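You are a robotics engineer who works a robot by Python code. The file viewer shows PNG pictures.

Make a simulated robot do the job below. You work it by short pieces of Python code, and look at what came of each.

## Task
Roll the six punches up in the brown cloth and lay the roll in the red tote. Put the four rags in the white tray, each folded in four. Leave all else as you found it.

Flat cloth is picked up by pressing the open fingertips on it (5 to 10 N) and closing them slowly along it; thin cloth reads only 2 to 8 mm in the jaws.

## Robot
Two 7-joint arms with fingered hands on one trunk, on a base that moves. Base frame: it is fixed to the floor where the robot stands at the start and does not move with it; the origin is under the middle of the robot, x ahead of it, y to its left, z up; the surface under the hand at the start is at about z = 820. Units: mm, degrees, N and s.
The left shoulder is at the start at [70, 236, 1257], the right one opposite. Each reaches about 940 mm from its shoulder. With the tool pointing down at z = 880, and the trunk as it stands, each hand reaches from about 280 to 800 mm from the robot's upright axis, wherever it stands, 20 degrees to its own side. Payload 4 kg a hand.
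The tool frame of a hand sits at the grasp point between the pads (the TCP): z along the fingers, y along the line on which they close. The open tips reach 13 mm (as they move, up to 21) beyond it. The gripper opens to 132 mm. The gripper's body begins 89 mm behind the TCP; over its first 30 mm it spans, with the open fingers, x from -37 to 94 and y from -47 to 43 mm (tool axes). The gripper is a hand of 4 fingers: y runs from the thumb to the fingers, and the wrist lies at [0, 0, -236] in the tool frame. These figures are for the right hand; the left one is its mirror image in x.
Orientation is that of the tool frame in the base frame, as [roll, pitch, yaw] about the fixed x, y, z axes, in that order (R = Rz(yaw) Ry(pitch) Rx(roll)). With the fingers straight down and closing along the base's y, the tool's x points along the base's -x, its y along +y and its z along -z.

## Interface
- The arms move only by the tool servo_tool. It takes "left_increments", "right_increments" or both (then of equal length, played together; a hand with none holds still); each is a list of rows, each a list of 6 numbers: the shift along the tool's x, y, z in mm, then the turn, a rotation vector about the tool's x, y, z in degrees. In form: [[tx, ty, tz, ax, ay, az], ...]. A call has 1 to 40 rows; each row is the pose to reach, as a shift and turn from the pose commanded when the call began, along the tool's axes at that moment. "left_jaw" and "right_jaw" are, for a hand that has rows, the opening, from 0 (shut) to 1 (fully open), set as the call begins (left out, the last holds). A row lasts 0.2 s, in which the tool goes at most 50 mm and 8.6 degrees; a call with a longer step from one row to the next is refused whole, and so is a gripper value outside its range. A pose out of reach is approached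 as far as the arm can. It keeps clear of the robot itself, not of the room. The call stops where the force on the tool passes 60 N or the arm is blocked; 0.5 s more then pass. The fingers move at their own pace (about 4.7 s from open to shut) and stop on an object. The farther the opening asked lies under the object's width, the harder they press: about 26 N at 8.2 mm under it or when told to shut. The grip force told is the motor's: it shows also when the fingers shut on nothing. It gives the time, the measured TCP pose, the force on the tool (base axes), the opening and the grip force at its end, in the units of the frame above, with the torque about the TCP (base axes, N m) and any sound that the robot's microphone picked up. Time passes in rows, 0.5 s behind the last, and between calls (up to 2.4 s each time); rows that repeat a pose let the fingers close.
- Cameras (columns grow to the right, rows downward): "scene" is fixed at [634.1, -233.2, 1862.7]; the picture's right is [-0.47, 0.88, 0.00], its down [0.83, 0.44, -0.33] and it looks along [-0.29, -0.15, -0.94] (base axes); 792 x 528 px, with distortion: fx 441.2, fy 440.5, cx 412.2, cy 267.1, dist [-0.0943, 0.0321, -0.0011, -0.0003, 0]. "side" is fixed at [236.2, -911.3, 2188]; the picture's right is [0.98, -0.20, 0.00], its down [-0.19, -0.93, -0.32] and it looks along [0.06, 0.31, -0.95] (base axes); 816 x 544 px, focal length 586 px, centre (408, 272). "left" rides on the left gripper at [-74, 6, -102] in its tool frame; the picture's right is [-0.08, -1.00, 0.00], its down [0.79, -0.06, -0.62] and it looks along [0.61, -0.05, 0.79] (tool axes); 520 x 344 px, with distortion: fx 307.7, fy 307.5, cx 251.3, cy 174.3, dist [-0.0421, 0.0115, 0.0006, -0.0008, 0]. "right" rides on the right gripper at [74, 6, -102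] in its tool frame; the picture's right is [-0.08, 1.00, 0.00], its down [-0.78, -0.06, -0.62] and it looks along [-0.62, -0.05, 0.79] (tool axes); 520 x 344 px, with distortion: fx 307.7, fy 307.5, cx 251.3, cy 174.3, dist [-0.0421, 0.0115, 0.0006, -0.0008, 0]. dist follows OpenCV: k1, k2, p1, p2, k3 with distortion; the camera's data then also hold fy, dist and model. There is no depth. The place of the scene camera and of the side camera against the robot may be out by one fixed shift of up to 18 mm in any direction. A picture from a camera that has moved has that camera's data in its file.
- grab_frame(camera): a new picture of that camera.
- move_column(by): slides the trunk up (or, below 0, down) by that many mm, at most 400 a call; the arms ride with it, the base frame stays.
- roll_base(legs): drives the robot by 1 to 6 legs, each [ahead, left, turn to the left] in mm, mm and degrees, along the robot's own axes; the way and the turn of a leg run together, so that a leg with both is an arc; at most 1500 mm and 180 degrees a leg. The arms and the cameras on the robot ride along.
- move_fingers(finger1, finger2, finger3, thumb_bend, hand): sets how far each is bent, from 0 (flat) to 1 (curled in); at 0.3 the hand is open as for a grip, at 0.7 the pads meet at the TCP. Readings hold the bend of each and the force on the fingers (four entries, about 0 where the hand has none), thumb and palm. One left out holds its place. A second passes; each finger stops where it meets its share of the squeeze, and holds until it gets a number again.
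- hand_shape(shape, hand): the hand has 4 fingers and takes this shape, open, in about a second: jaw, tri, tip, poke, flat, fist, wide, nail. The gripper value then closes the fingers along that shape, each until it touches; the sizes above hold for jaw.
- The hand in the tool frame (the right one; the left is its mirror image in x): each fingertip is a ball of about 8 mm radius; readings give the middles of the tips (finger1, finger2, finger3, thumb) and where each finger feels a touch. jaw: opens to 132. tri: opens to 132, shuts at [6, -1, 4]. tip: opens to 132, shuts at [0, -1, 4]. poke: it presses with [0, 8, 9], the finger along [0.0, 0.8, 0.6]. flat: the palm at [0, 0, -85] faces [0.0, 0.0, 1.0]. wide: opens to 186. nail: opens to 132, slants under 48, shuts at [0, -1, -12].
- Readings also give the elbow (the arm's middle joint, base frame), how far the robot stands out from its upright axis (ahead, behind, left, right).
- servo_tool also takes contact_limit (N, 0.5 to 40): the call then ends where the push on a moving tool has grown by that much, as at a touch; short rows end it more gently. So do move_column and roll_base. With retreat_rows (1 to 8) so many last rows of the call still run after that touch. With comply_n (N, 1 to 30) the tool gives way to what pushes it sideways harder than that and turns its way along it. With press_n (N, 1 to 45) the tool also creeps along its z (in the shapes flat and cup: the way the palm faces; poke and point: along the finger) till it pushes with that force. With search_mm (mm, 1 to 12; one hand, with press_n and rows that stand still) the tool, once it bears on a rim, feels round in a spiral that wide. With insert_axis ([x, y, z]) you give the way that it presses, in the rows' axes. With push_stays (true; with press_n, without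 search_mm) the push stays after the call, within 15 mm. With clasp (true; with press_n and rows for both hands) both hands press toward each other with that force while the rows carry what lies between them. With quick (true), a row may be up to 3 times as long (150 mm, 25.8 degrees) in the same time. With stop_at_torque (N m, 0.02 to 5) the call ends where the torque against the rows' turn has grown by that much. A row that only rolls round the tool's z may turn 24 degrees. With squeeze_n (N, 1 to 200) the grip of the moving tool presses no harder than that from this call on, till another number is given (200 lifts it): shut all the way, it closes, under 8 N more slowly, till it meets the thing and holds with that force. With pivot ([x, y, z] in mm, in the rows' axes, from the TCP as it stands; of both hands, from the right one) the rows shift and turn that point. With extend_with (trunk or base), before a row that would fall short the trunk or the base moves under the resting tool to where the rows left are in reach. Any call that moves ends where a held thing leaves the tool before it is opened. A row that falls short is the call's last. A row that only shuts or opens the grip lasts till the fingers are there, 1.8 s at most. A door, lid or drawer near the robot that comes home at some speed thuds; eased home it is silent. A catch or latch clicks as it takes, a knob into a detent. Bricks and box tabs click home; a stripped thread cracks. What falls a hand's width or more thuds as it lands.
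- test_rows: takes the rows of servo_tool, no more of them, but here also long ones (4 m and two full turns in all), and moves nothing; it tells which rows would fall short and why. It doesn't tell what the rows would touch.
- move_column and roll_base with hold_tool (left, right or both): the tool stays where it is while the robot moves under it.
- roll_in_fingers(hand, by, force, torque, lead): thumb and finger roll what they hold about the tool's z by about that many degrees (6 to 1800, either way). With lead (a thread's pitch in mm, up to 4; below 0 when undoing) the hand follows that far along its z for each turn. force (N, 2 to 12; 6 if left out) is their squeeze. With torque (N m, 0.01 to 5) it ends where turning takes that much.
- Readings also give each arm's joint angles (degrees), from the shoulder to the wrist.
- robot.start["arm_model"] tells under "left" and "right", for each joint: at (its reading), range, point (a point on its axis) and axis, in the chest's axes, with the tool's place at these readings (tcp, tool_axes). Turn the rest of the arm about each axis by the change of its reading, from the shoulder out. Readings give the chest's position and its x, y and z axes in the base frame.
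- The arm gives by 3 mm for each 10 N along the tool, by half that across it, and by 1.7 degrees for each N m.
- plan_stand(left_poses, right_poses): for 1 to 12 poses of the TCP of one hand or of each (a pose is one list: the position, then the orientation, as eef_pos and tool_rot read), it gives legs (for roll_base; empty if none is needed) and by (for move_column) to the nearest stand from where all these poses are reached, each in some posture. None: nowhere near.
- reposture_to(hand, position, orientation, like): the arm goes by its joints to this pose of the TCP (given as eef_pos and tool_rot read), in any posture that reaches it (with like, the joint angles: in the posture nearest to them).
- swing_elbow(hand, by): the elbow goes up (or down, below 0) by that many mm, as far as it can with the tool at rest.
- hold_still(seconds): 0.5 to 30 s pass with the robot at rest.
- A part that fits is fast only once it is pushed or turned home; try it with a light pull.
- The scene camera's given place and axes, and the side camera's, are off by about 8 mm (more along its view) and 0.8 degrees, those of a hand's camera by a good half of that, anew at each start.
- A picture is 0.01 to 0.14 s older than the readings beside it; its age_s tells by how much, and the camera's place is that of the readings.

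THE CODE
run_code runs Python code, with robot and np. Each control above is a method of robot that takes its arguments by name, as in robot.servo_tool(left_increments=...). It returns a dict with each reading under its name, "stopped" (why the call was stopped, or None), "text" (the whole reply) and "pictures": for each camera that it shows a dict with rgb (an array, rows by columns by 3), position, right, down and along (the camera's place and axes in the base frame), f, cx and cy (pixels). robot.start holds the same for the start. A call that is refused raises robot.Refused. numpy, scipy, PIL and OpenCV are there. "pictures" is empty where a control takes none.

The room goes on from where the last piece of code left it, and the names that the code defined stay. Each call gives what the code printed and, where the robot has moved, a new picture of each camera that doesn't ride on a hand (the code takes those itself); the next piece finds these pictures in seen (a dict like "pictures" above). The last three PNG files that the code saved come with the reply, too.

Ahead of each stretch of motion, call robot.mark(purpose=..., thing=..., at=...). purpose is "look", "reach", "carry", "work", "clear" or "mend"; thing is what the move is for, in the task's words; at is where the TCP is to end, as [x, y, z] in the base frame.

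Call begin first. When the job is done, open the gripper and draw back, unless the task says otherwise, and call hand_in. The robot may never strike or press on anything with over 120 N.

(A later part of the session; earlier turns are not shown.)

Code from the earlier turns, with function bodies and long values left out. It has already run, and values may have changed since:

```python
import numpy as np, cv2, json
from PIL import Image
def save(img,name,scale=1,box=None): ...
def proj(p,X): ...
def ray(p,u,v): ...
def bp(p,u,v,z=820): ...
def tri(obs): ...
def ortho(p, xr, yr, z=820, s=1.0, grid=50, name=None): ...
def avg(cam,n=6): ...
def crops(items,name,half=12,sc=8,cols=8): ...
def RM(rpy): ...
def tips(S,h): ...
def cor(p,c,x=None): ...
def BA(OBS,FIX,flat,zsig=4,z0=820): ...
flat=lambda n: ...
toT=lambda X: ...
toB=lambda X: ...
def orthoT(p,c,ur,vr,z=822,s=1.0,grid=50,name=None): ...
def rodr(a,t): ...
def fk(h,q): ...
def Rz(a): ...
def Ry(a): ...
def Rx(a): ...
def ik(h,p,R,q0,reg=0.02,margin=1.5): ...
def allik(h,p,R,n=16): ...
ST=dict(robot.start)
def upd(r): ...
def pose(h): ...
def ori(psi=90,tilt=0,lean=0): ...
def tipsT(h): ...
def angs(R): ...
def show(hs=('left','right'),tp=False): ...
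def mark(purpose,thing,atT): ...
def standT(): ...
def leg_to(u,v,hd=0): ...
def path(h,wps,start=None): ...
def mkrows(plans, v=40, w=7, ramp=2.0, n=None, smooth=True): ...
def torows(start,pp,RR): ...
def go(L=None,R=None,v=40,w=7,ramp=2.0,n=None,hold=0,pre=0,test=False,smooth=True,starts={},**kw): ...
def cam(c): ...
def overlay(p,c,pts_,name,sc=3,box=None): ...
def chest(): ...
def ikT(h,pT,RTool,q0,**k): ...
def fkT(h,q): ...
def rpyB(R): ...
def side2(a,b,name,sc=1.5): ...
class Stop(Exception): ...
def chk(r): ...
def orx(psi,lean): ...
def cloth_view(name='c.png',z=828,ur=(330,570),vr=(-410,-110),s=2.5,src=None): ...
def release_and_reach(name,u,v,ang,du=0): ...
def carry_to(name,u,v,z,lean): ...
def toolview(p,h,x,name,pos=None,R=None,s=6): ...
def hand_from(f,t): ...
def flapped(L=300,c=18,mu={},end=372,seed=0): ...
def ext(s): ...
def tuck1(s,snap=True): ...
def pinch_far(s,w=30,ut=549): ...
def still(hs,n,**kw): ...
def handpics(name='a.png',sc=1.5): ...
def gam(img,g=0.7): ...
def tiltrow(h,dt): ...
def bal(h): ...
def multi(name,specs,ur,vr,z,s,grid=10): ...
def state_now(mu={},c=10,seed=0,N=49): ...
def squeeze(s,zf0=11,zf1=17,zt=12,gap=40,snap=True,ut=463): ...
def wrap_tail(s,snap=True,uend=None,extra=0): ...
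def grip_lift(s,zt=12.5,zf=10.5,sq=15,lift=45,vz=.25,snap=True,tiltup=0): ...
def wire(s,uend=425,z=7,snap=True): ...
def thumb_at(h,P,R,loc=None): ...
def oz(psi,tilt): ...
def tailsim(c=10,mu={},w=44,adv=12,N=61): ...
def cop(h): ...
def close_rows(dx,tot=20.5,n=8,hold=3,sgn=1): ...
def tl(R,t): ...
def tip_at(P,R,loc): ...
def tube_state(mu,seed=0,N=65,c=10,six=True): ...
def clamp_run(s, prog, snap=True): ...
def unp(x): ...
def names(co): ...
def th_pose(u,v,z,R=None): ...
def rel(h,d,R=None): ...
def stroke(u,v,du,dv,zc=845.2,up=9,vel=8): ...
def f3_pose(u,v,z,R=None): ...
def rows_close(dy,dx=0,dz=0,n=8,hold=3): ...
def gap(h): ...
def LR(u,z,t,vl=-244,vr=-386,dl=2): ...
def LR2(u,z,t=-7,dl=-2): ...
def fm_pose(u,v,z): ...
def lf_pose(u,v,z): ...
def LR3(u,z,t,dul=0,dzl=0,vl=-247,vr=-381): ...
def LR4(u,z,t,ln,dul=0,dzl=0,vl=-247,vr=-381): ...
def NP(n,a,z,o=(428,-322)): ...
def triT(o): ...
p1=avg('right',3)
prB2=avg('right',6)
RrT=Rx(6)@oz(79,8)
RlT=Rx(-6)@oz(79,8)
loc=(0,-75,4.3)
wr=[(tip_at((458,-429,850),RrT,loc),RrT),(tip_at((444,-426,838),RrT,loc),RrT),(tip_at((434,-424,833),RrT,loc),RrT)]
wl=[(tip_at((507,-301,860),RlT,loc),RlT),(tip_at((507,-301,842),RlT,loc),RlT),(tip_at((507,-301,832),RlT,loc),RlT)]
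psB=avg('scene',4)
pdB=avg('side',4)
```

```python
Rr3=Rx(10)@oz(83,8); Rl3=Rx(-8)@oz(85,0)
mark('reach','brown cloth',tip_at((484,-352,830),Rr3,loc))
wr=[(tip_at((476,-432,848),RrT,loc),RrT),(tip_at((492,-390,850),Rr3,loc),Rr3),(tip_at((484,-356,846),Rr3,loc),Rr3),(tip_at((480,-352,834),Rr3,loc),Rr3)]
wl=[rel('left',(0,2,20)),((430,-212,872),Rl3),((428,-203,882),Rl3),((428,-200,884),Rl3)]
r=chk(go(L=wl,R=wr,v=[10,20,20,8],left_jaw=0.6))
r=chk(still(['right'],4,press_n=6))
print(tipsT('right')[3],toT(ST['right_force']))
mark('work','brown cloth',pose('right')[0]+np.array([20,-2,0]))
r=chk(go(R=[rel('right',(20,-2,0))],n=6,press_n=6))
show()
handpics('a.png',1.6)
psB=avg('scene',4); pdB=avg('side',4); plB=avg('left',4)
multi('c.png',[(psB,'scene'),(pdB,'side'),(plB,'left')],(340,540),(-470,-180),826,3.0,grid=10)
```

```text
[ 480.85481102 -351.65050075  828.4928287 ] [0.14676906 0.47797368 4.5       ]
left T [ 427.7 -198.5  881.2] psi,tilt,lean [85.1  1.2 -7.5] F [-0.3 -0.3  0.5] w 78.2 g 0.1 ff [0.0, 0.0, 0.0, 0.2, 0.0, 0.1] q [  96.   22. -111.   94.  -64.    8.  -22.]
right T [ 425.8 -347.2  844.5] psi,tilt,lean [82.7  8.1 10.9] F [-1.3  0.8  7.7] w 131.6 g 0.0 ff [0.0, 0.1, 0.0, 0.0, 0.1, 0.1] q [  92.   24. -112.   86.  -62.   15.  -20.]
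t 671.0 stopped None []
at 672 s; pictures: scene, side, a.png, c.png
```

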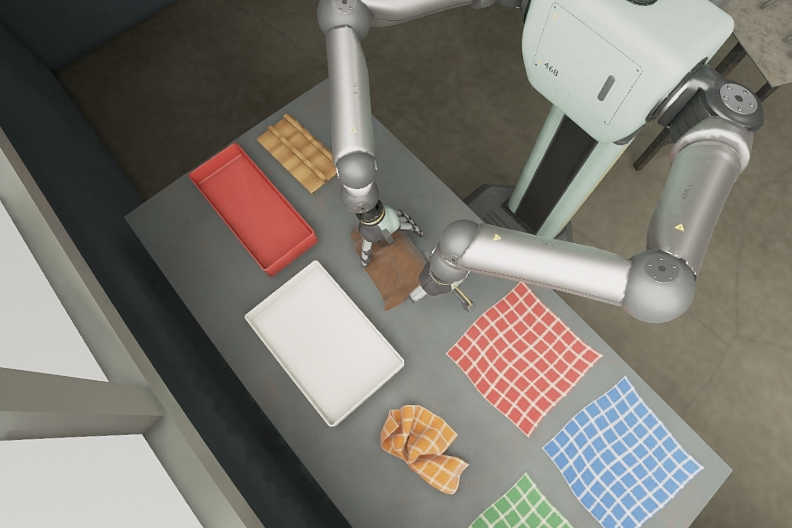

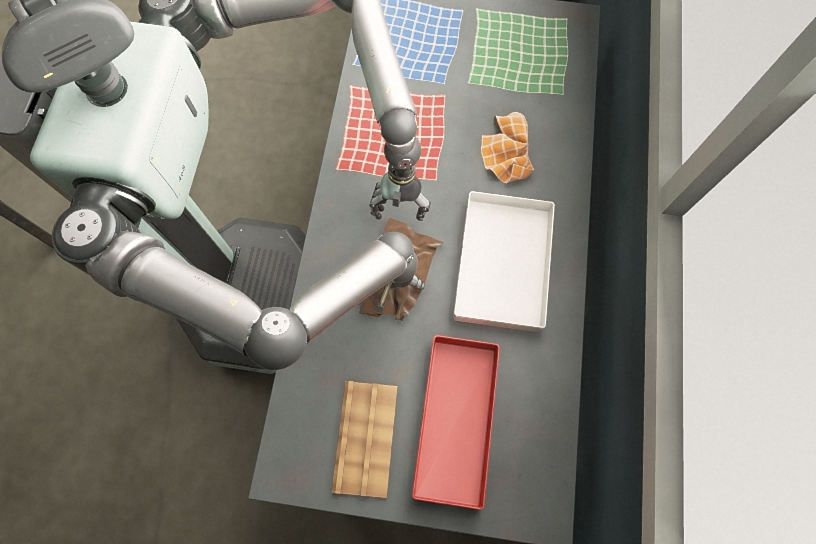

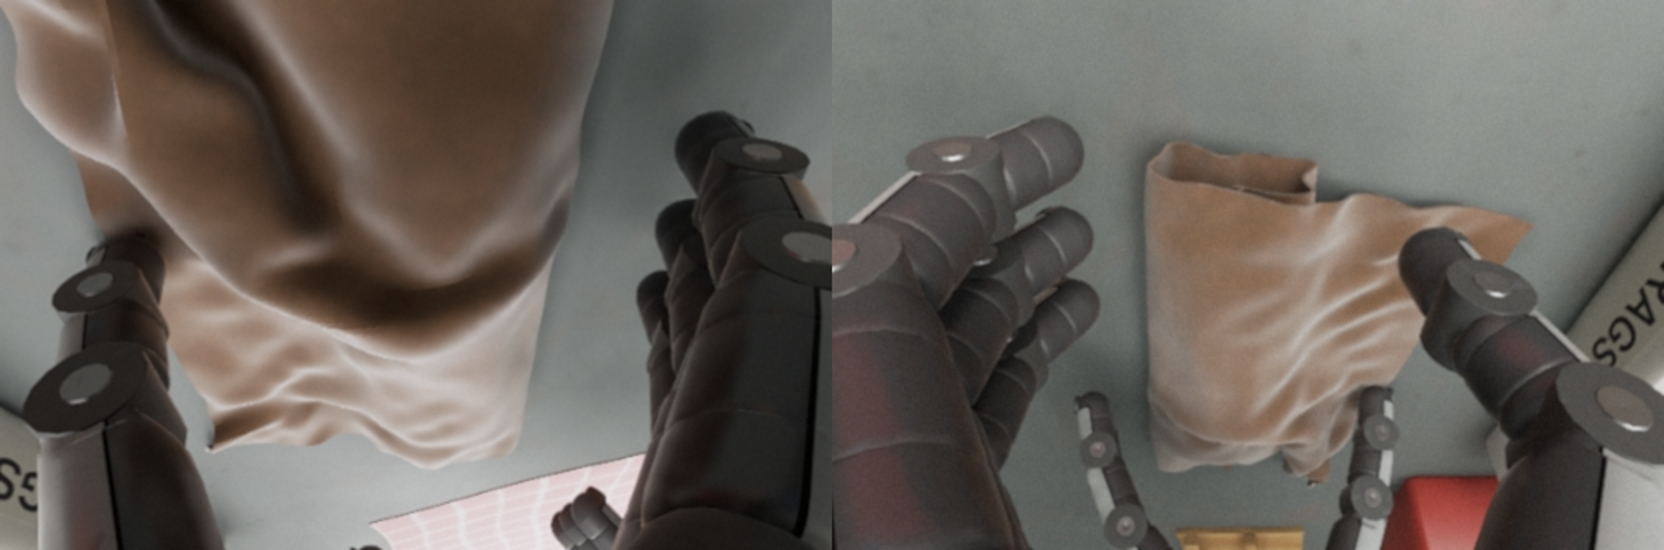

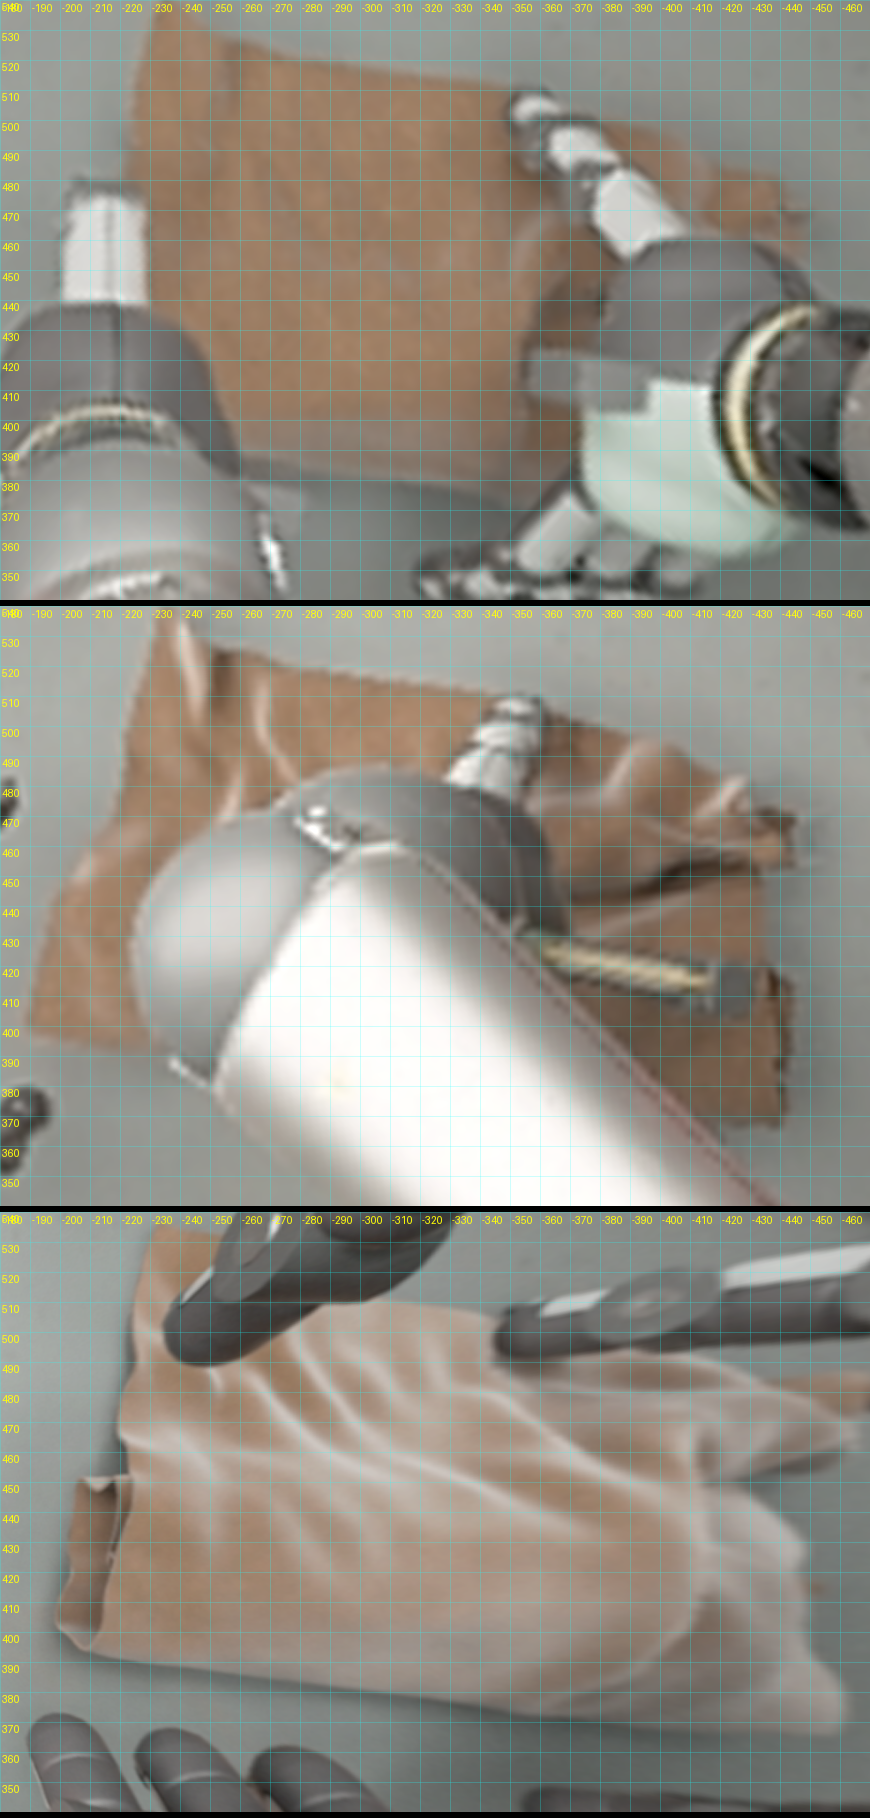

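```python
import time, inspect
show(tp=True)
cloth_view('c.png',z=835,ur=(320,580),vr=(-480,-150),s=2.5)
pa,pl=handpics('a.png',1.5)
ps=cam('scene'); save(ps['rgb'],'s.png',1.5)
```

```text
left T [ 427.7 -198.5  881.2] psi,tilt,lean [85.1  1.2 -7.5] F [-0.3 -0.3  0.5] w 78.2 g 0.1 ff [0.0, 0.0, 0.0, 0.2, 0.0, 0.1] q [  96.   22. -111.   94.  -64.    8.  -22.]
   tips [[-22.6, 47.1, 4.4], [-0.1, 46.9, 4.8], [23.2, 47.5, 4.7], [0.3, -48.8, 3.6]] bend [0.46, 0.46, 0.46, 0.47] T [[382.6, -172.6, 874.3], [380.9, -194.9, 876.9], [378.3, -217.9, 880.1], [476.2, -203.5, 877.2]]
right T [ 425.8 -347.2  844.5] psi,tilt,lean [82.7  8.1 10.9] F [-1.3  0.8  7.7] w 131.6 g 0.0 ff [0.0, 0.1, 0.0, 0.0, 0.1, 0.1] q [  92.   24. -112.   86.  -62.   15.  -20.]
   tips [[23.1, 74.4, 5.1], [0.1, 74.6, 5.3], [-22.3, 74.4, 5.6], [0.3, -75.4, 3.5]] bend [0.3, 0.3, 0.3, 0.3] T [[349.1, -361.5, 847.6], [351.8, -339.0, 851.3], [354.7, -317.1, 854.8], [499.3, -354.2, 828.9]]
t 671.0 stopped None []
at 672 s; pictures: c.png, a.png, s.png
```

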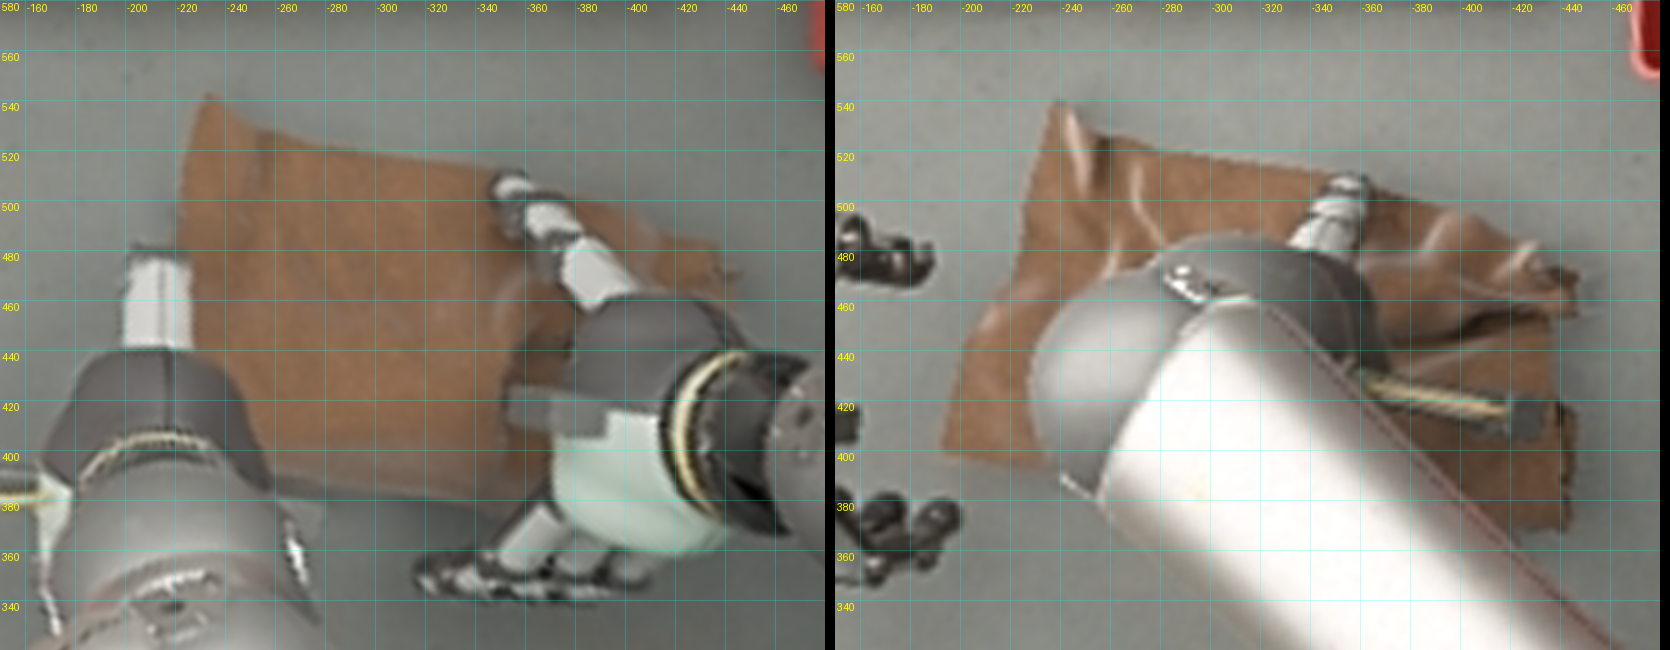

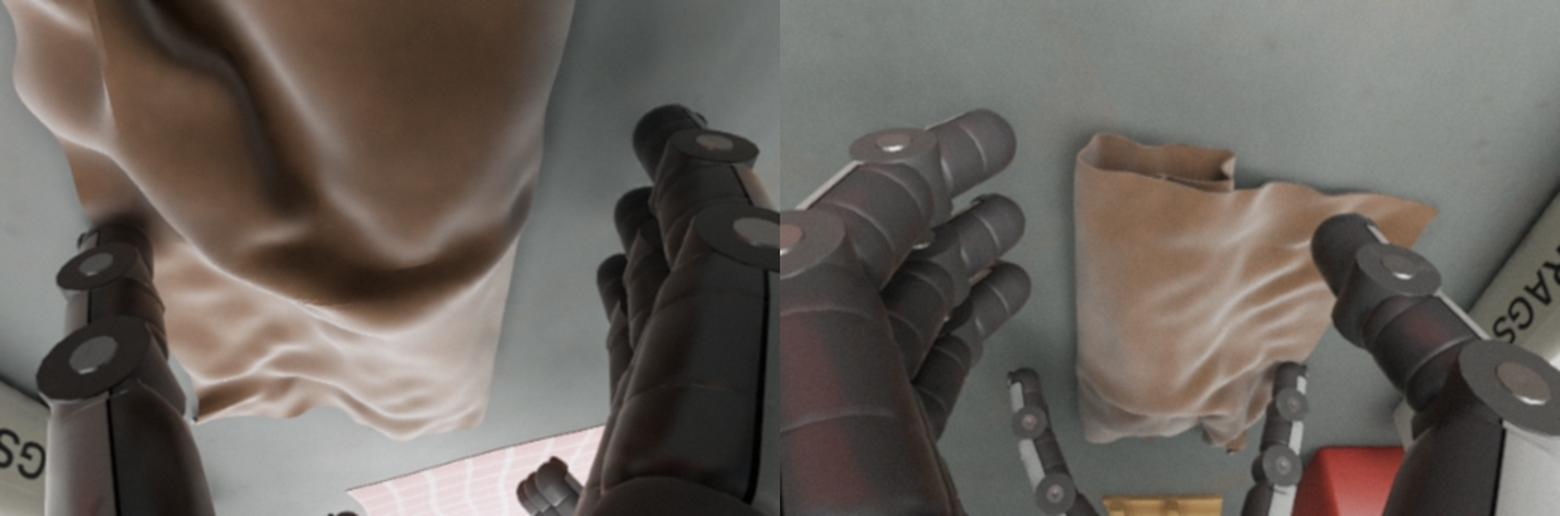

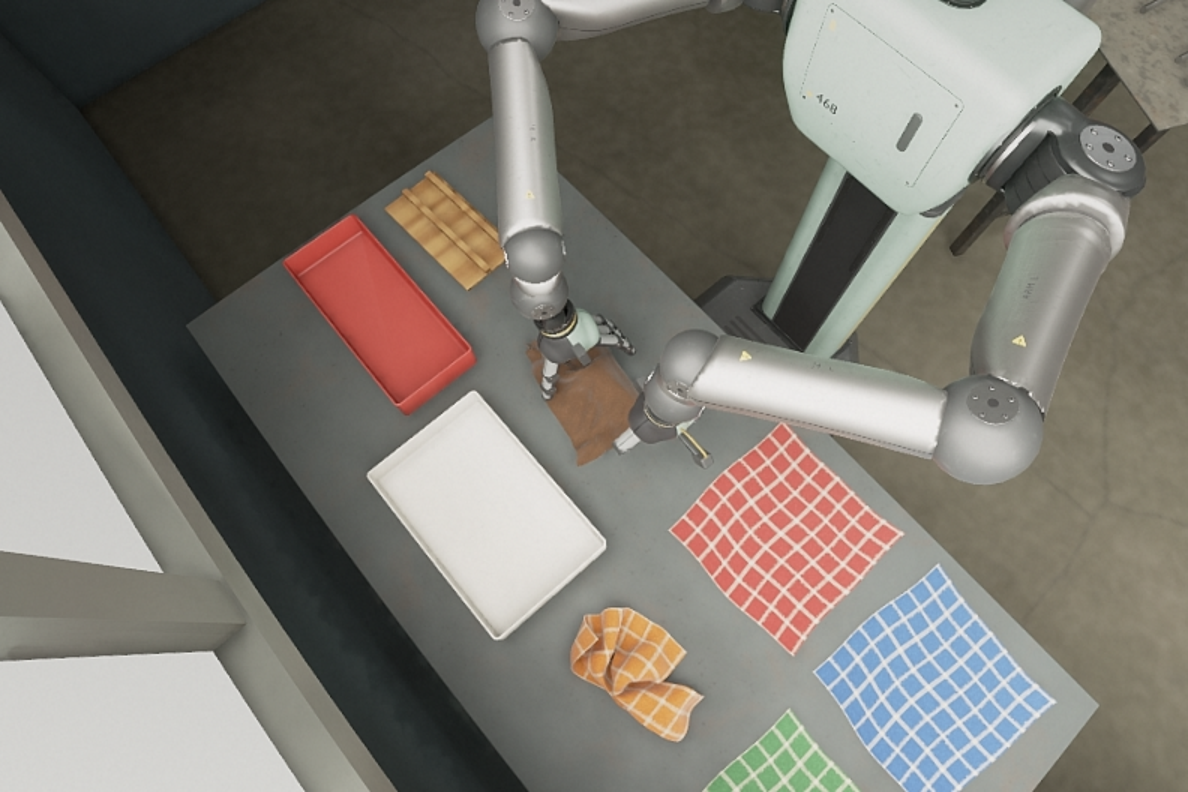

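```python
RR_=oz(84,0); RL_=oz(84,0)
mark('reach','roll of punches',(393,-418,872))
pR,_=pose('right'); pL,_=pose('left')
chk(go(R=[(pR+np.array([0,-3,28]),Rx(6)@oz(83,5)),((395,-405,882),RR_),((393,-418,874),RR_)],
       L=[((426,-205,880),Rx(-5)@RL_),((425,-214,877),Rx(-2)@RL_),((424,-218,874),RL_)],v=14,right_jaw=0.6,hold=1))
show(tp=True)
pa,pl=handpics('a.png',1.5)
cloth_view('c.png',z=835,ur=(320,580),vr=(-480,-150),s=2.5)
```

```text
left T [ 424.1 -218.9  873.6] psi,tilt,lean [84.2  0.1  0.1] F [-0.1 -0.3  0.5] w 78.2 g 0.0 ff [0.0, 0.0, 0.0, 0.0, 0.0, 0.0] q [  96.   13. -113.   90.  -69.    6.  -18.]
   tips [[-22.6, 47.1, 4.4], [-0.1, 46.9, 4.8], [23.2, 47.5, 4.7], [0.3, -48.8, 3.6]] bend [0.46, 0.46, 0.46, 0.47] T [[379.5, -191.6, 869.3], [377.5, -214.0, 868.9], [374.5, -237.1, 868.9], [472.6, -224.1, 869.9]]
right T [ 392.9 -419.1  871.2] psi,tilt,lean [84.1  1.1  0.1] F [-0.2  0.8  0.8] w 78.9 g 0.1 ff [0.0, 0.1, 0.0, 0.1, 0.0, 0.1] q [  98.   32. -114.  104.  -69.    2.  -13.]
   tips [[22.6, 47.8, 5.2], [-0.6, 47.1, 5.3], [-23.3, 47.4, 4.6], [-0.4, -49.0, 3.4]] bend [0.46, 0.46, 0.46, 0.46] T [[342.9, -436.6, 866.9], [346.0, -413.6, 866.8], [348.1, -391.0, 867.5], [441.6, -423.7, 866.9]]
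t 674.3 stopped None []
at 674 s; pictures: scene, side, a.png, c.png
```

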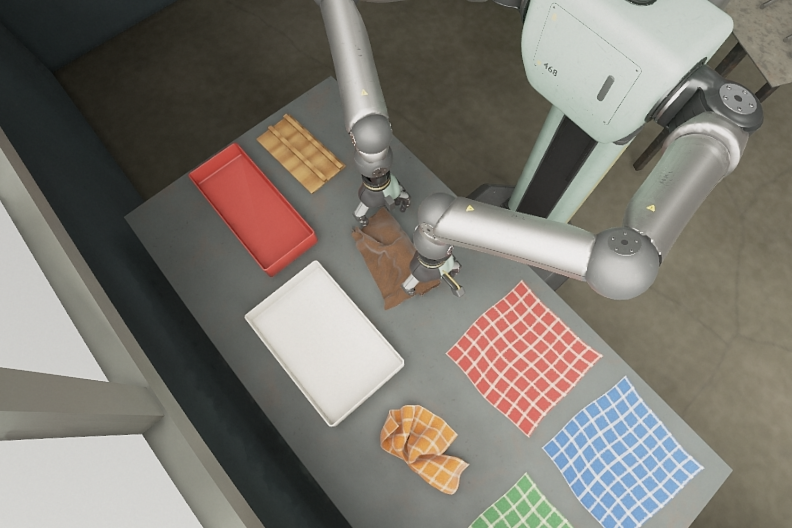

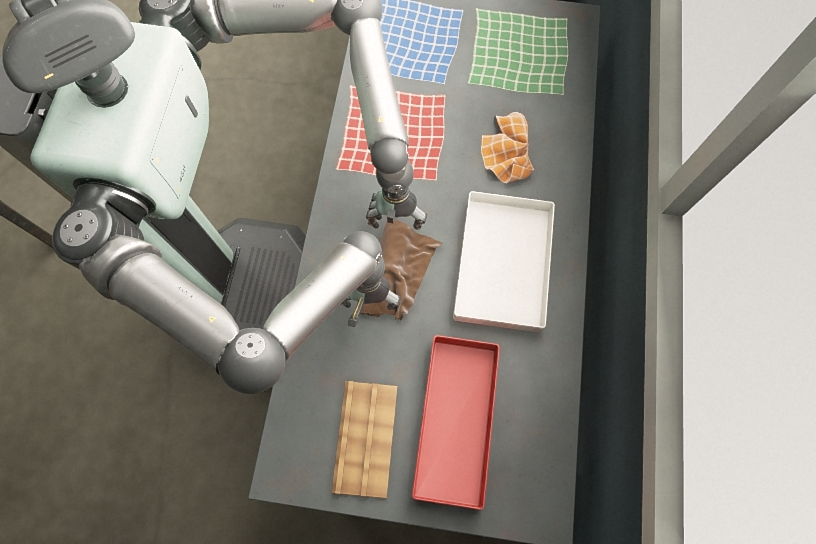

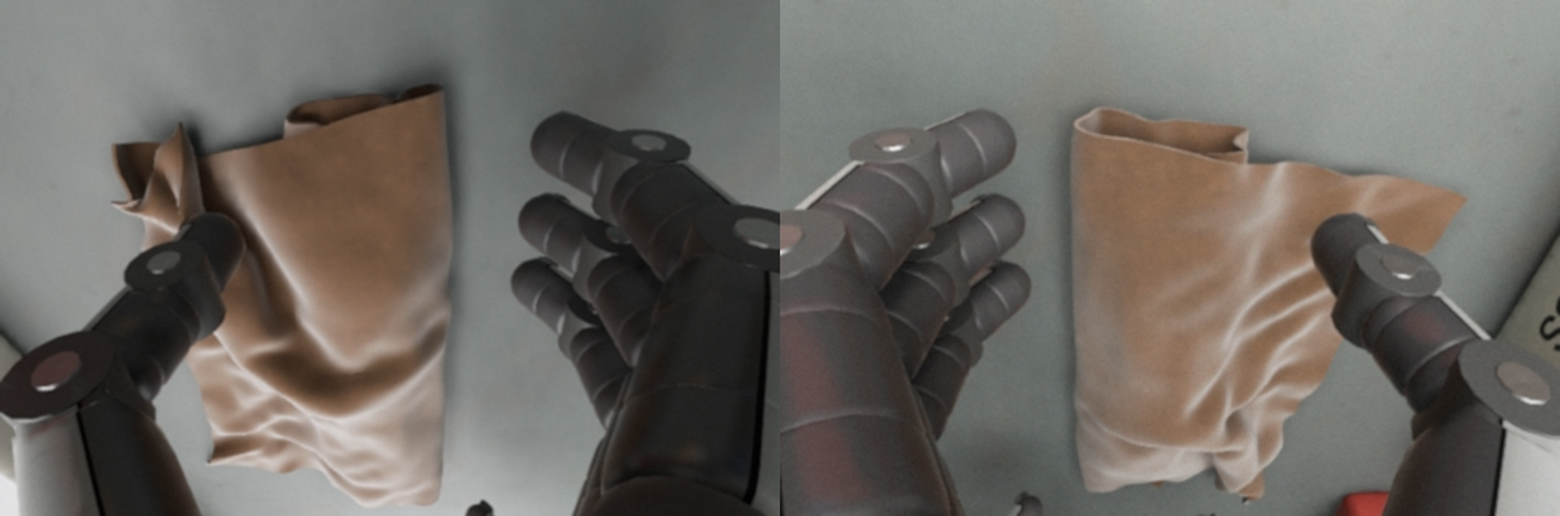

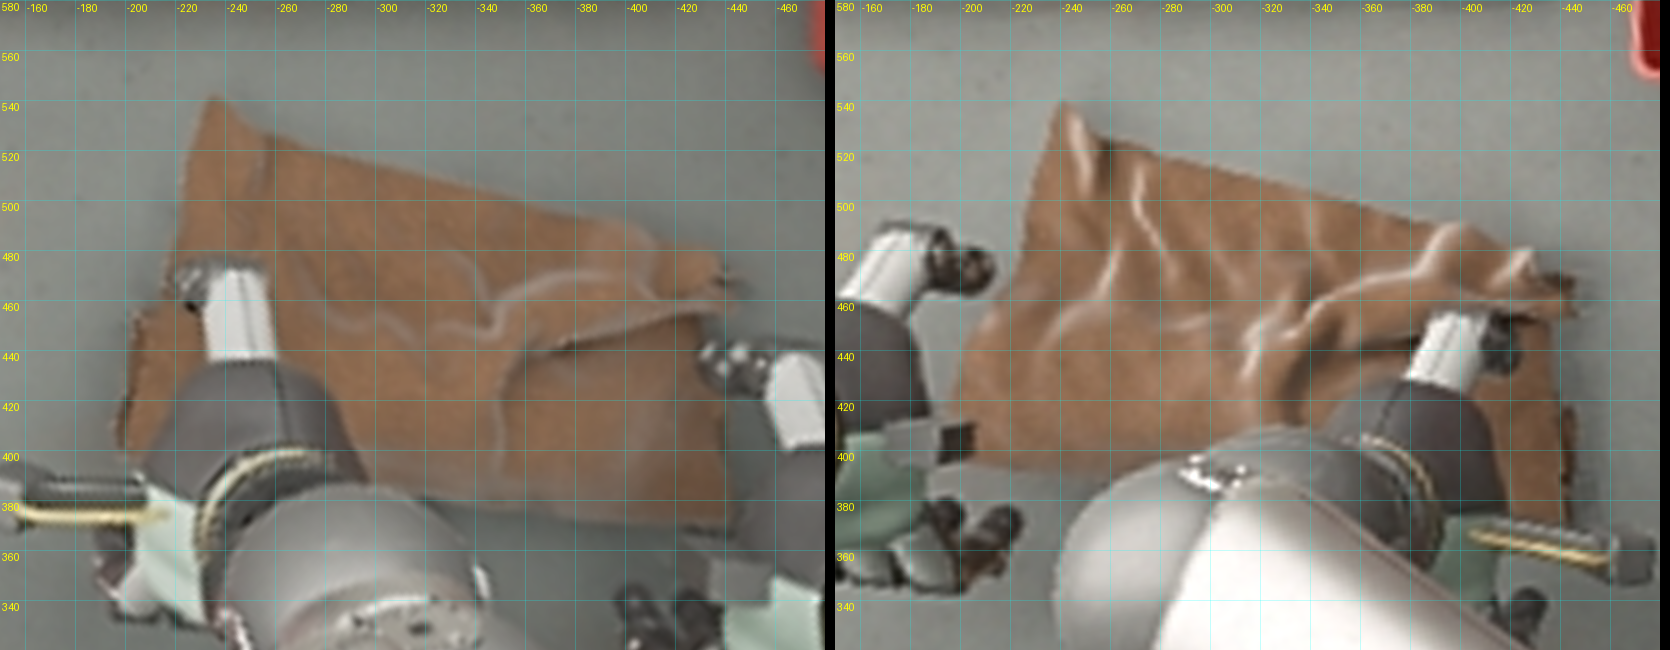

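```python
mark('reach','roll of punches',(393,-417,835))
chk(go(R=[((393,-417,850),RR_),((393,-417,836),RR_)],L=[((424,-221,850),RL_),((424,-221,834.5),RL_)],v=10,squeeze_n=14))
show(tp=True)
mark('work','roll of punches',(393,-417,835))
r=upd(robot.move_fingers(finger1=0.76,finger2=0.76,thumb_bend=0.76,finger3=0.5,hand='right')); print(r['text'][:300])
r=upd(robot.move_fingers(finger1=0.76,finger2=0.76,thumb_bend=0.76,finger3=0.5,hand='left')); print(r['text'][:300])
show(tp=True); print(gap('left'),gap('right'))
pa,pl=handpics('a.png',1.5)
```

```text
left T [ 424.3 -221.6  834.8] psi,tilt,lean [84.2 -0.   0.1] F [-0.3 -0.4  0.9] w 78.2 g 0.1 ff [0.0, 0.0, 0.0, 0.0, 0.0, 0.0] q [  93.   12. -114.   87.  -66.    4.  -20.]
   tips [[-22.6, 47.1, 4.4], [-0.1, 46.9, 4.8], [23.2, 47.5, 4.7], [0.3, -48.8, 3.6]] bend [0.46, 0.46, 0.46, 0.47] T [[379.8, -194.3, 830.4], [377.7, -216.7, 830.0], [374.7, -239.8, 830.1], [472.9, -226.8, 831.2]]
right T [ 393.5 -417.7  836.2] psi,tilt,lean [84.1  0.  -0.3] F [-0.2  0.9  0.6] w 78.5 g 0.0 ff [0.0, 0.0, 0.1, 0.1, 0.0, 0.1] q [  95.   30. -117.  103.  -66.   -1.  -13.]
   tips [[22.6, 47.8, 5.2], [-0.6, 47.1, 5.3], [-23.3, 47.4, 4.6], [-0.4, -49.0, 3.4]] bend [0.46, 0.46, 0.46, 0.46] T [[343.6, -435.3, 831.1], [346.7, -412.3, 830.9], [348.7, -389.7, 831.5], [442.2, -422.4, 832.8]]
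t 676.0 stopped None []
time_s: 677.3
left_eef_pos: [324.7, -352.1, 833.7]
left_tool_rot: [179.9, 0.1, -115.6]
left_force: [-0.4, -0.2, 0.4]
left_mean force: [-0.25, -0.29, 0.51]
left_ft_torque: [0.01, -0.07, 0.03]
left_width: 78.2
left_grip_force: 0.0
left_shape: jaw
left_bend: [0.46, 0.46, 0.46, 0.47]
left_finger forces:
time_s: 678.8
left_eef_pos: [324.9, -352.0, 833.8]
left_tool_rot: [-180.0, 0.1, -115.6]
left_force: [0.4, -0.3, 0.8]
left_mean force: [0.11, -0.23, 0.59]
left_ft_torque: [0.02, -0.06, 0.04]
left_width: 26.9
left_grip_force: 0.1
left_shape: fingers
left_bend: [0.63, 0.62, 0.5, 0.66]
left_finger force
left T [ 424.9 -221.1  833.8] psi,tilt,lean [84.2 -0.   0.1] F [ 0.5 -0.1  0.8] w 26.9 g 0.1 ff [0.0, 0.1, 0.0, 0.0, 0.0, 0.0] q [  93.   12. -114.   87.  -66.    4.  -20.]
   tips [[-23.1, 22.1, 3.4], [0.5, 22.7, 2.7], [23.1, 41.5, 4.9], [-0.4, -14.3, 2.9]] bend [0.63, 0.62, 0.5, 0.66] T [[405.3, -195.9, 830.4], [402.3, -219.3, 831.1], [381.3, -239.9, 828.9], [439.2, -222.2, 830.9]]
right T [ 393.6 -417.7  836.4] psi,tilt,lean [84.   0.  -0.3] F [-0.   0.9  1.4] w 8.2 g 0.2 ff [0.0, 0.0, 0.1, 0.0, 0.1, 0.0] q [  95.   30. -117.  103.  -66.   -1.  -13.]
   tips [[23.5, -2.5, -3.1], [0.5, 15.7, 2.4], [-23.3, 42.0, 5.3], [-0.3, -4.3, 0.2]] bend [0.76, 0.66, 0.5, 0.72] T [[393.6, -441.3, 839.6], [377.9, -416.6, 834.0], [354.2, -390.1, 831.0], [397.9, -417.8, 836.2]]
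t 678.8 stopped None []
37.0 20.1
at 679 s; pictures: scene, side, a.png
```

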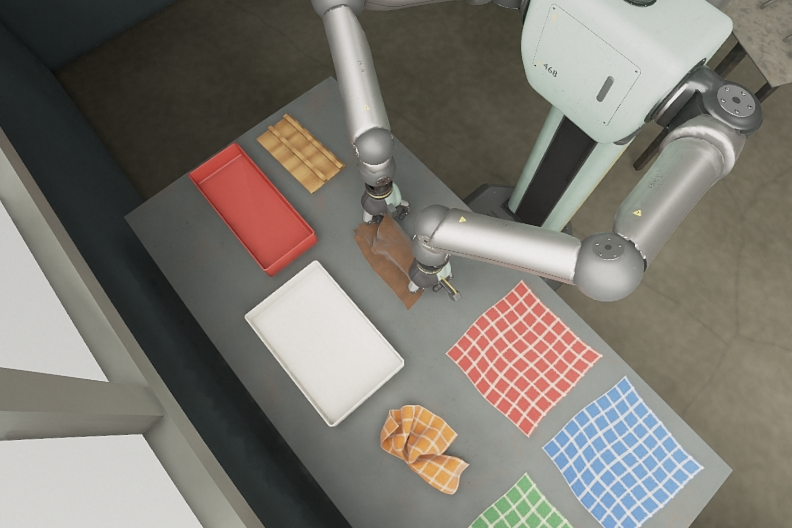

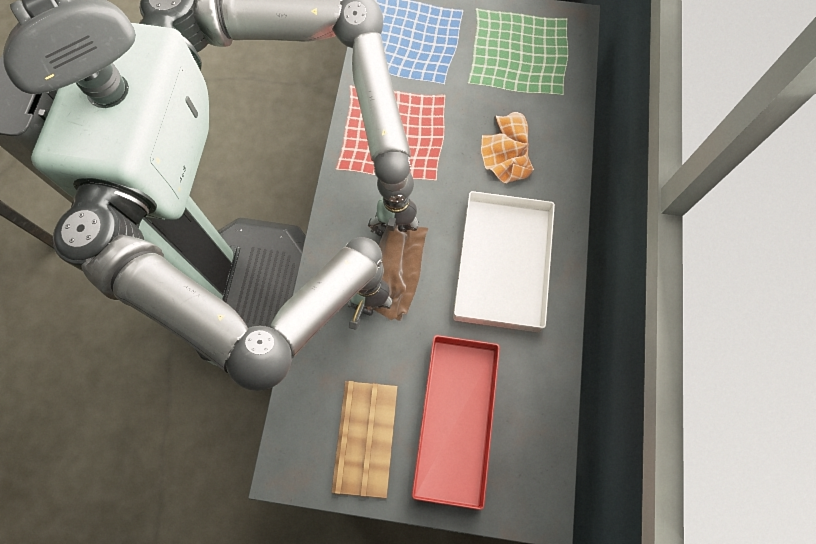

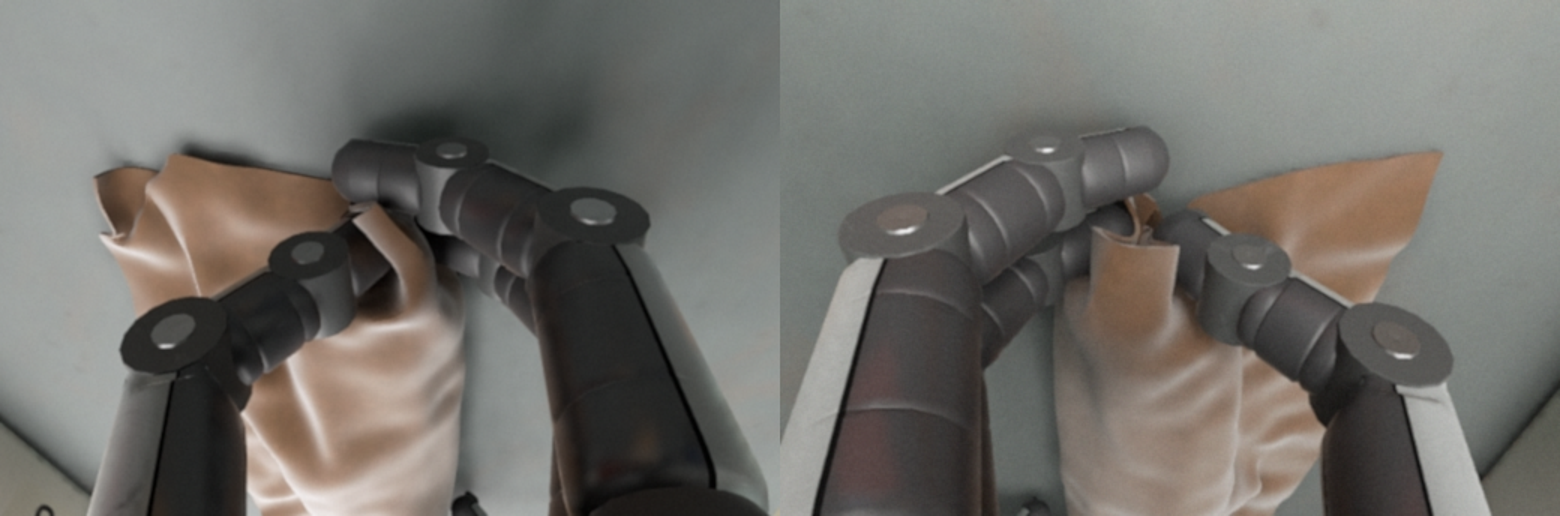

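```python
upd(robot.hold_still(seconds=1.0))
show(tp=True); print(gap('left'),gap('right'))
for h in ('left','right'):
    print({k:ST[k] for k in ST if k.startswith(h) and ('touch' in k or 'mean' in k)})
pa,pl=handpics('a.png',1.5)
```

```text
left T [ 424.9 -221.3  833.8] psi,tilt,lean [84.2  0.1  0.1] F [ 0.5 -0.5  0.7] w 8.2 g 0.0 ff [0.0, 0.0, 0.0, 0.0, 0.0, 0.0] q [  93.   11. -114.   87.  -66.    4.  -20.]
   tips [[-23.5, -2.0, -2.1], [-0.3, 17.2, 3.4], [23.1, 41.5, 4.9], [0.0, -5.0, -0.5]] bend [0.76, 0.66, 0.5, 0.71] T [[429.2, -198.1, 835.9], [407.8, -219.2, 830.4], [381.2, -240.0, 828.9], [429.8, -221.8, 834.3]]
right T [ 393.6 -417.7  836.4] psi,tilt,lean [84.   0.  -0.3] F [-0.1  1.1  1.6] w 8.2 g 0.0 ff [0.1, 0.1, 0.0, 0.0, 0.0, 0.0] q [  95.   30. -117.  103.  -66.   -1.  -13.]
   tips [[22.8, -1.8, -1.6], [-0.1, 15.1, 2.8], [-23.3, 42.0, 5.3], [-0.3, -4.3, 0.2]] bend [0.76, 0.66, 0.5, 0.72] T [[393.0, -440.5, 838.1], [378.5, -416.0, 833.6], [354.2, -390.1, 831.0], [397.9, -417.8, 836.2]]
t 680.4 stopped None []
22.5 19.6
{'left_mean force': [0.33, -0.36, 0.66], 'left_touch': [None, None, None, [2.0, -26.1, 14.3]]}
{'right_mean force': [0.22, 1.04, 1.6], 'right_touch': [None, None, None, [-0.4, -29.5, 3.3]]}
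at 680 s; pictures: scene, side, a.png
```

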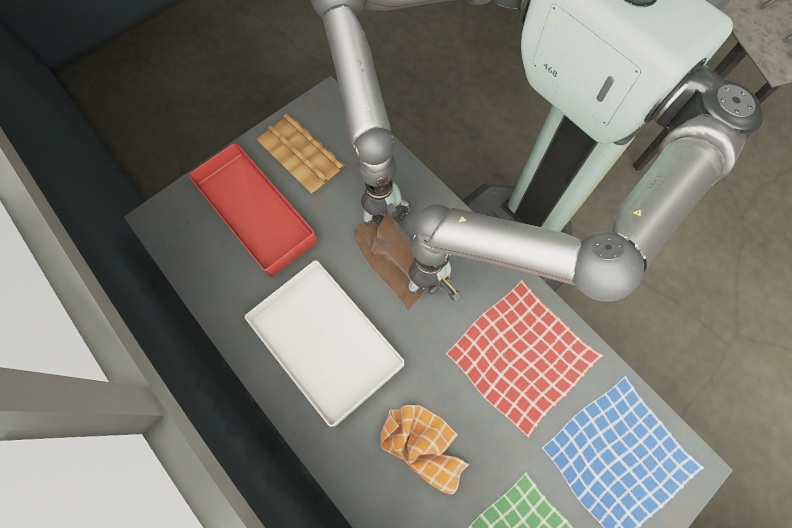

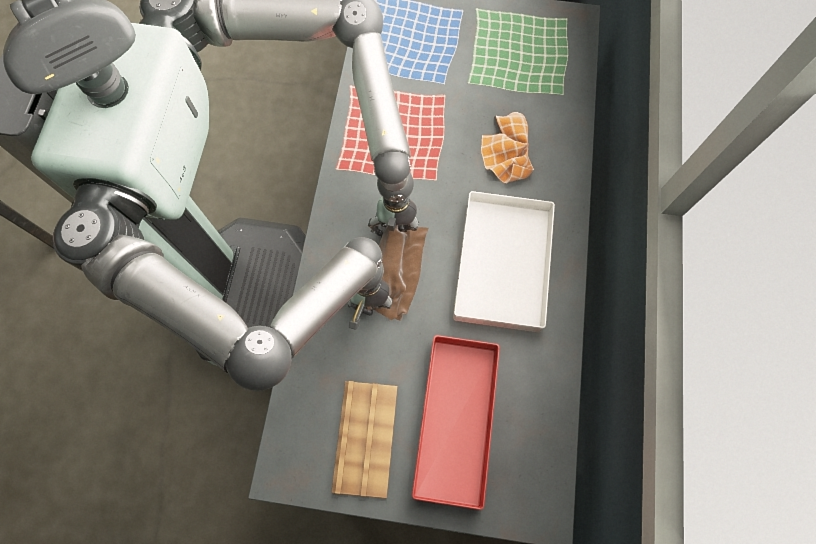

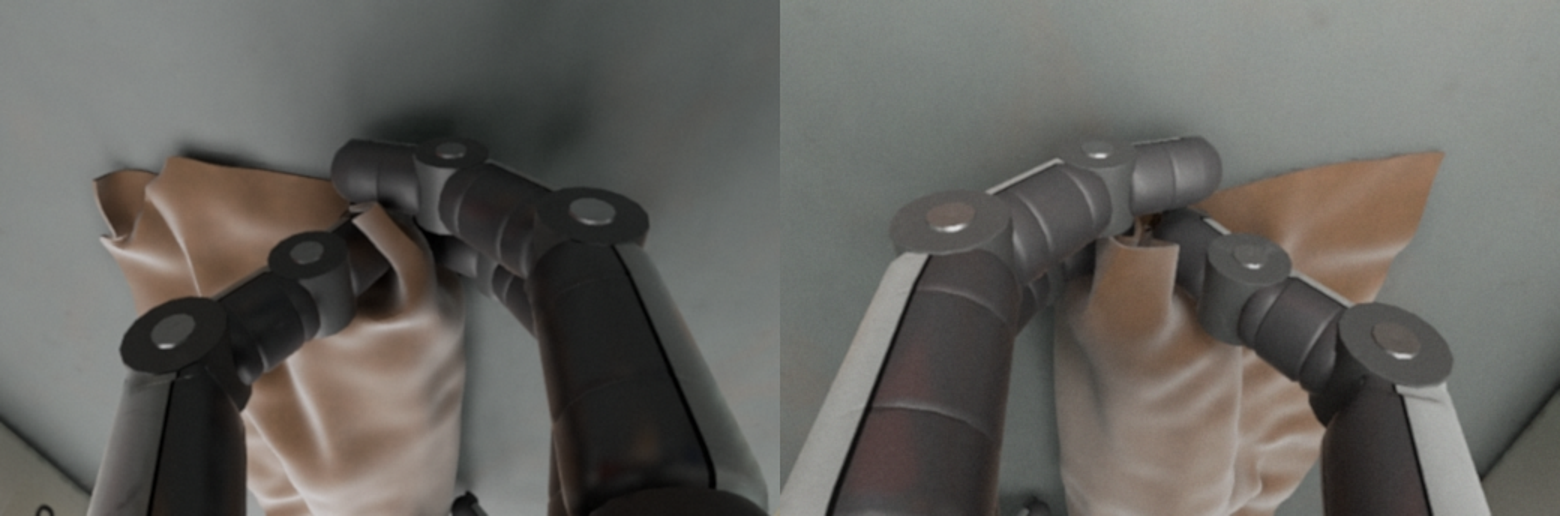

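```python
ax=np.array([31.,196.,0]); ax/=np.linalg.norm(ax)
mark('carry','roll of punches',(394,-411,868))
pR,_=pose('right'); pL,_=pose('left')
r=go(R=[(pR+ax*2+np.array([0,0,12]),RR_),(pR+ax*7+np.array([0,0,28]),RR_)],L=[(pL-ax*2+np.array([0,0,13]),RL_),(pL-ax*7+np.array([0,0,30]),RL_)],v=5,hold=2)
show(tp=True); print(gap('left'),gap('right'))
for h in ('left','right'):
    print({k:ST[k] for k in ST if k.startswith(h) and ('touch' in k or 'mean' in k)})
pa,pl=handpics('a.png',1.5)
```

```text
left T [ 423.1 -227.4  863.6] psi,tilt,lean [83.7 -0.3 -0.2] F [-0.4 -0.  -0.7] w 8.2 g 0.0 ff [0.0, 0.1, 0.0, 0.0, 0.0, 0.0] q [  96.   12. -113.   90.  -68.    5.  -18.]
   tips [[-23.5, -2.0, -2.1], [-0.1, 15.1, 3.0], [23.1, 41.5, 4.9], [-0.8, -3.2, 0.2]] bend [0.76, 0.67, 0.5, 0.73] T [[427.7, -204.3, 865.6], [408.2, -225.7, 860.5], [379.4, -245.8, 858.6], [426.4, -227.0, 863.4]]
right T [ 394.9 -410.4  863.7] psi,tilt,lean [84.1 -0.3  0.1] F [-0.1  1.1 -0.6] w 8.2 g 0.0 ff [0.0, 0.0, 0.0, 0.0, 0.0, 0.1] q [  97.   31. -115.  105.  -68.    0.  -12.]
   tips [[22.8, -1.8, -1.6], [-0.1, 15.1, 2.8], [-23.3, 42.0, 5.3], [-0.3, -4.3, 0.2]] bend [0.76, 0.66, 0.5, 0.72] T [[394.3, -433.3, 865.3], [379.9, -408.8, 860.8], [355.5, -382.9, 858.2], [399.2, -410.6, 863.5]]
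t 682.7 stopped None []
18.5 19.6
{'left_mean force': [-0.51, 0.01, -0.66], 'left_touch': [None, None, None, [2.0, -26.1, 14.3]]}
{'right_mean force': [0.36, 1.15, -0.52], 'right_touch': [None, None, None, [-0.4, -29.5, 3.3]]}
at 683 s; pictures: scene, side, a.png
```

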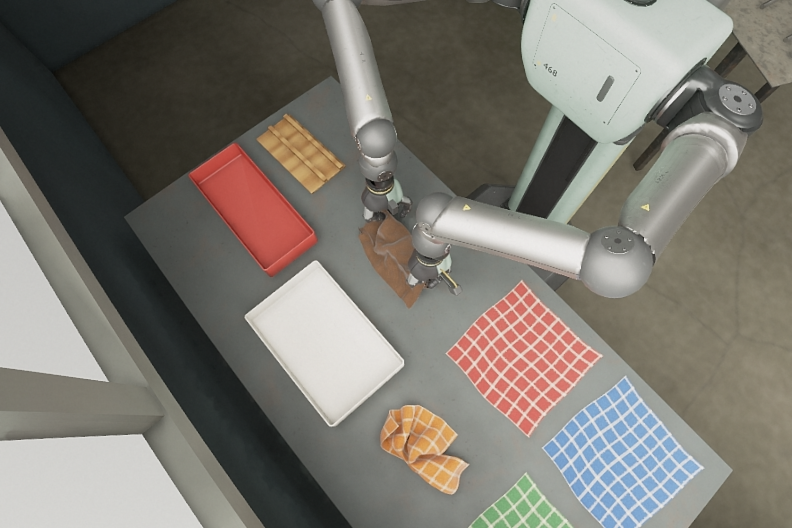

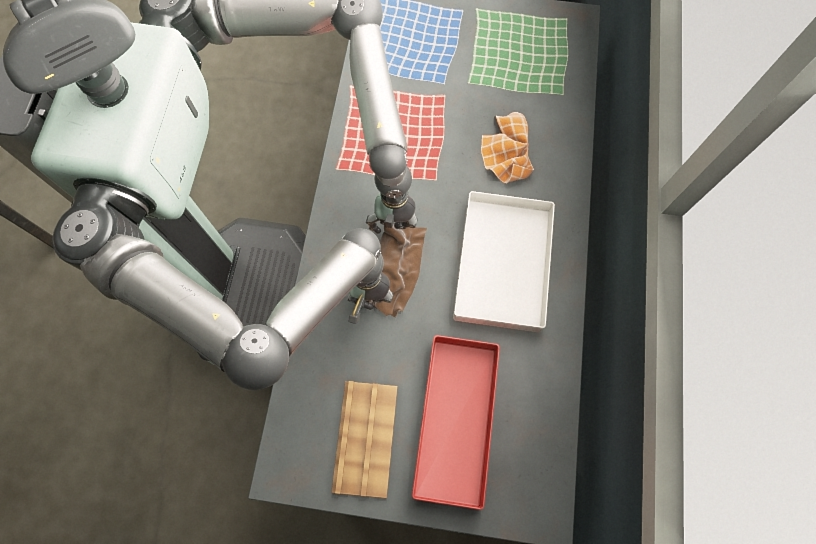

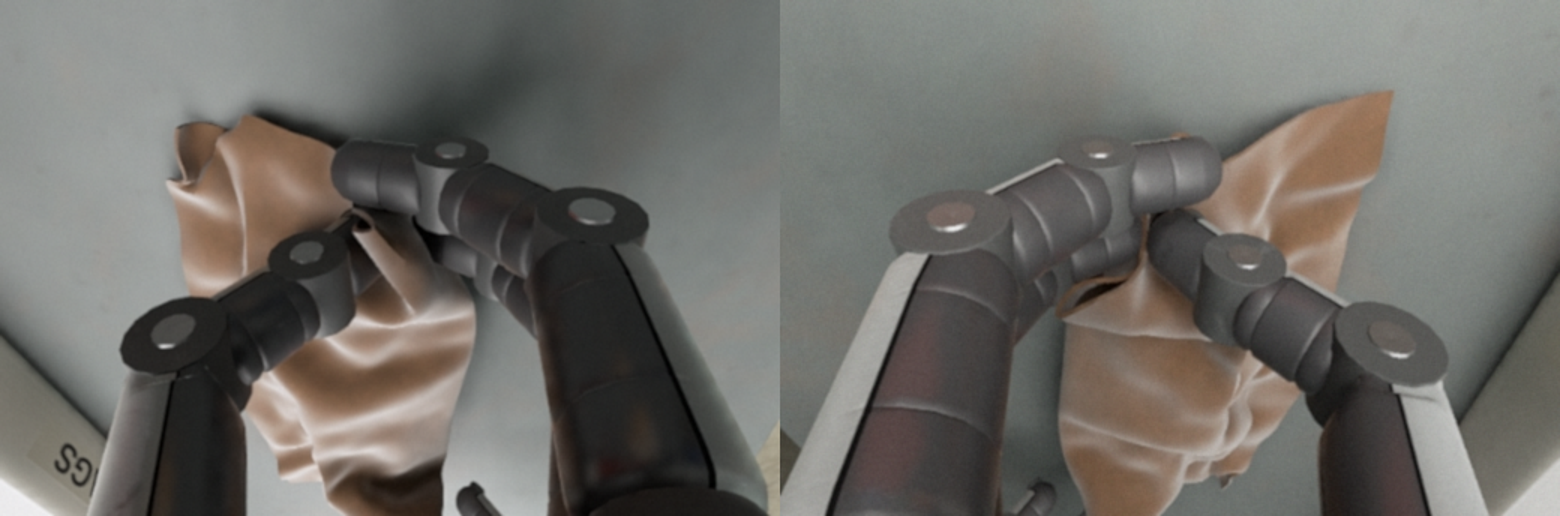

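```python
pl=avg('left',4); pa=avg('right',4)
save(gam(pl['rgb'],0.7),'l.png',4,(150,70,400,290))
save(gam(pa['rgb'],0.7),'r.png',4,(110,70,360,290))
ps=avg('scene',4); pd=avg('side',4)
a=Image.fromarray(gam(ps['rgb'],0.75)).crop((335,185,475,325)).resize((840,840),Image.LANCZOS)
b=Image.fromarray(gam(pd['rgb'],0.9)).crop((325,195,465,335)).resize((840,840),Image.LANCZOS)
im=Image.new('RGB',(1690,840)); im.paste(a,(0,0)); im.paste(b,(850,0)); im.save('c.png')
```

```text
at 683 s; pictures: l.png, r.png, c.png
```

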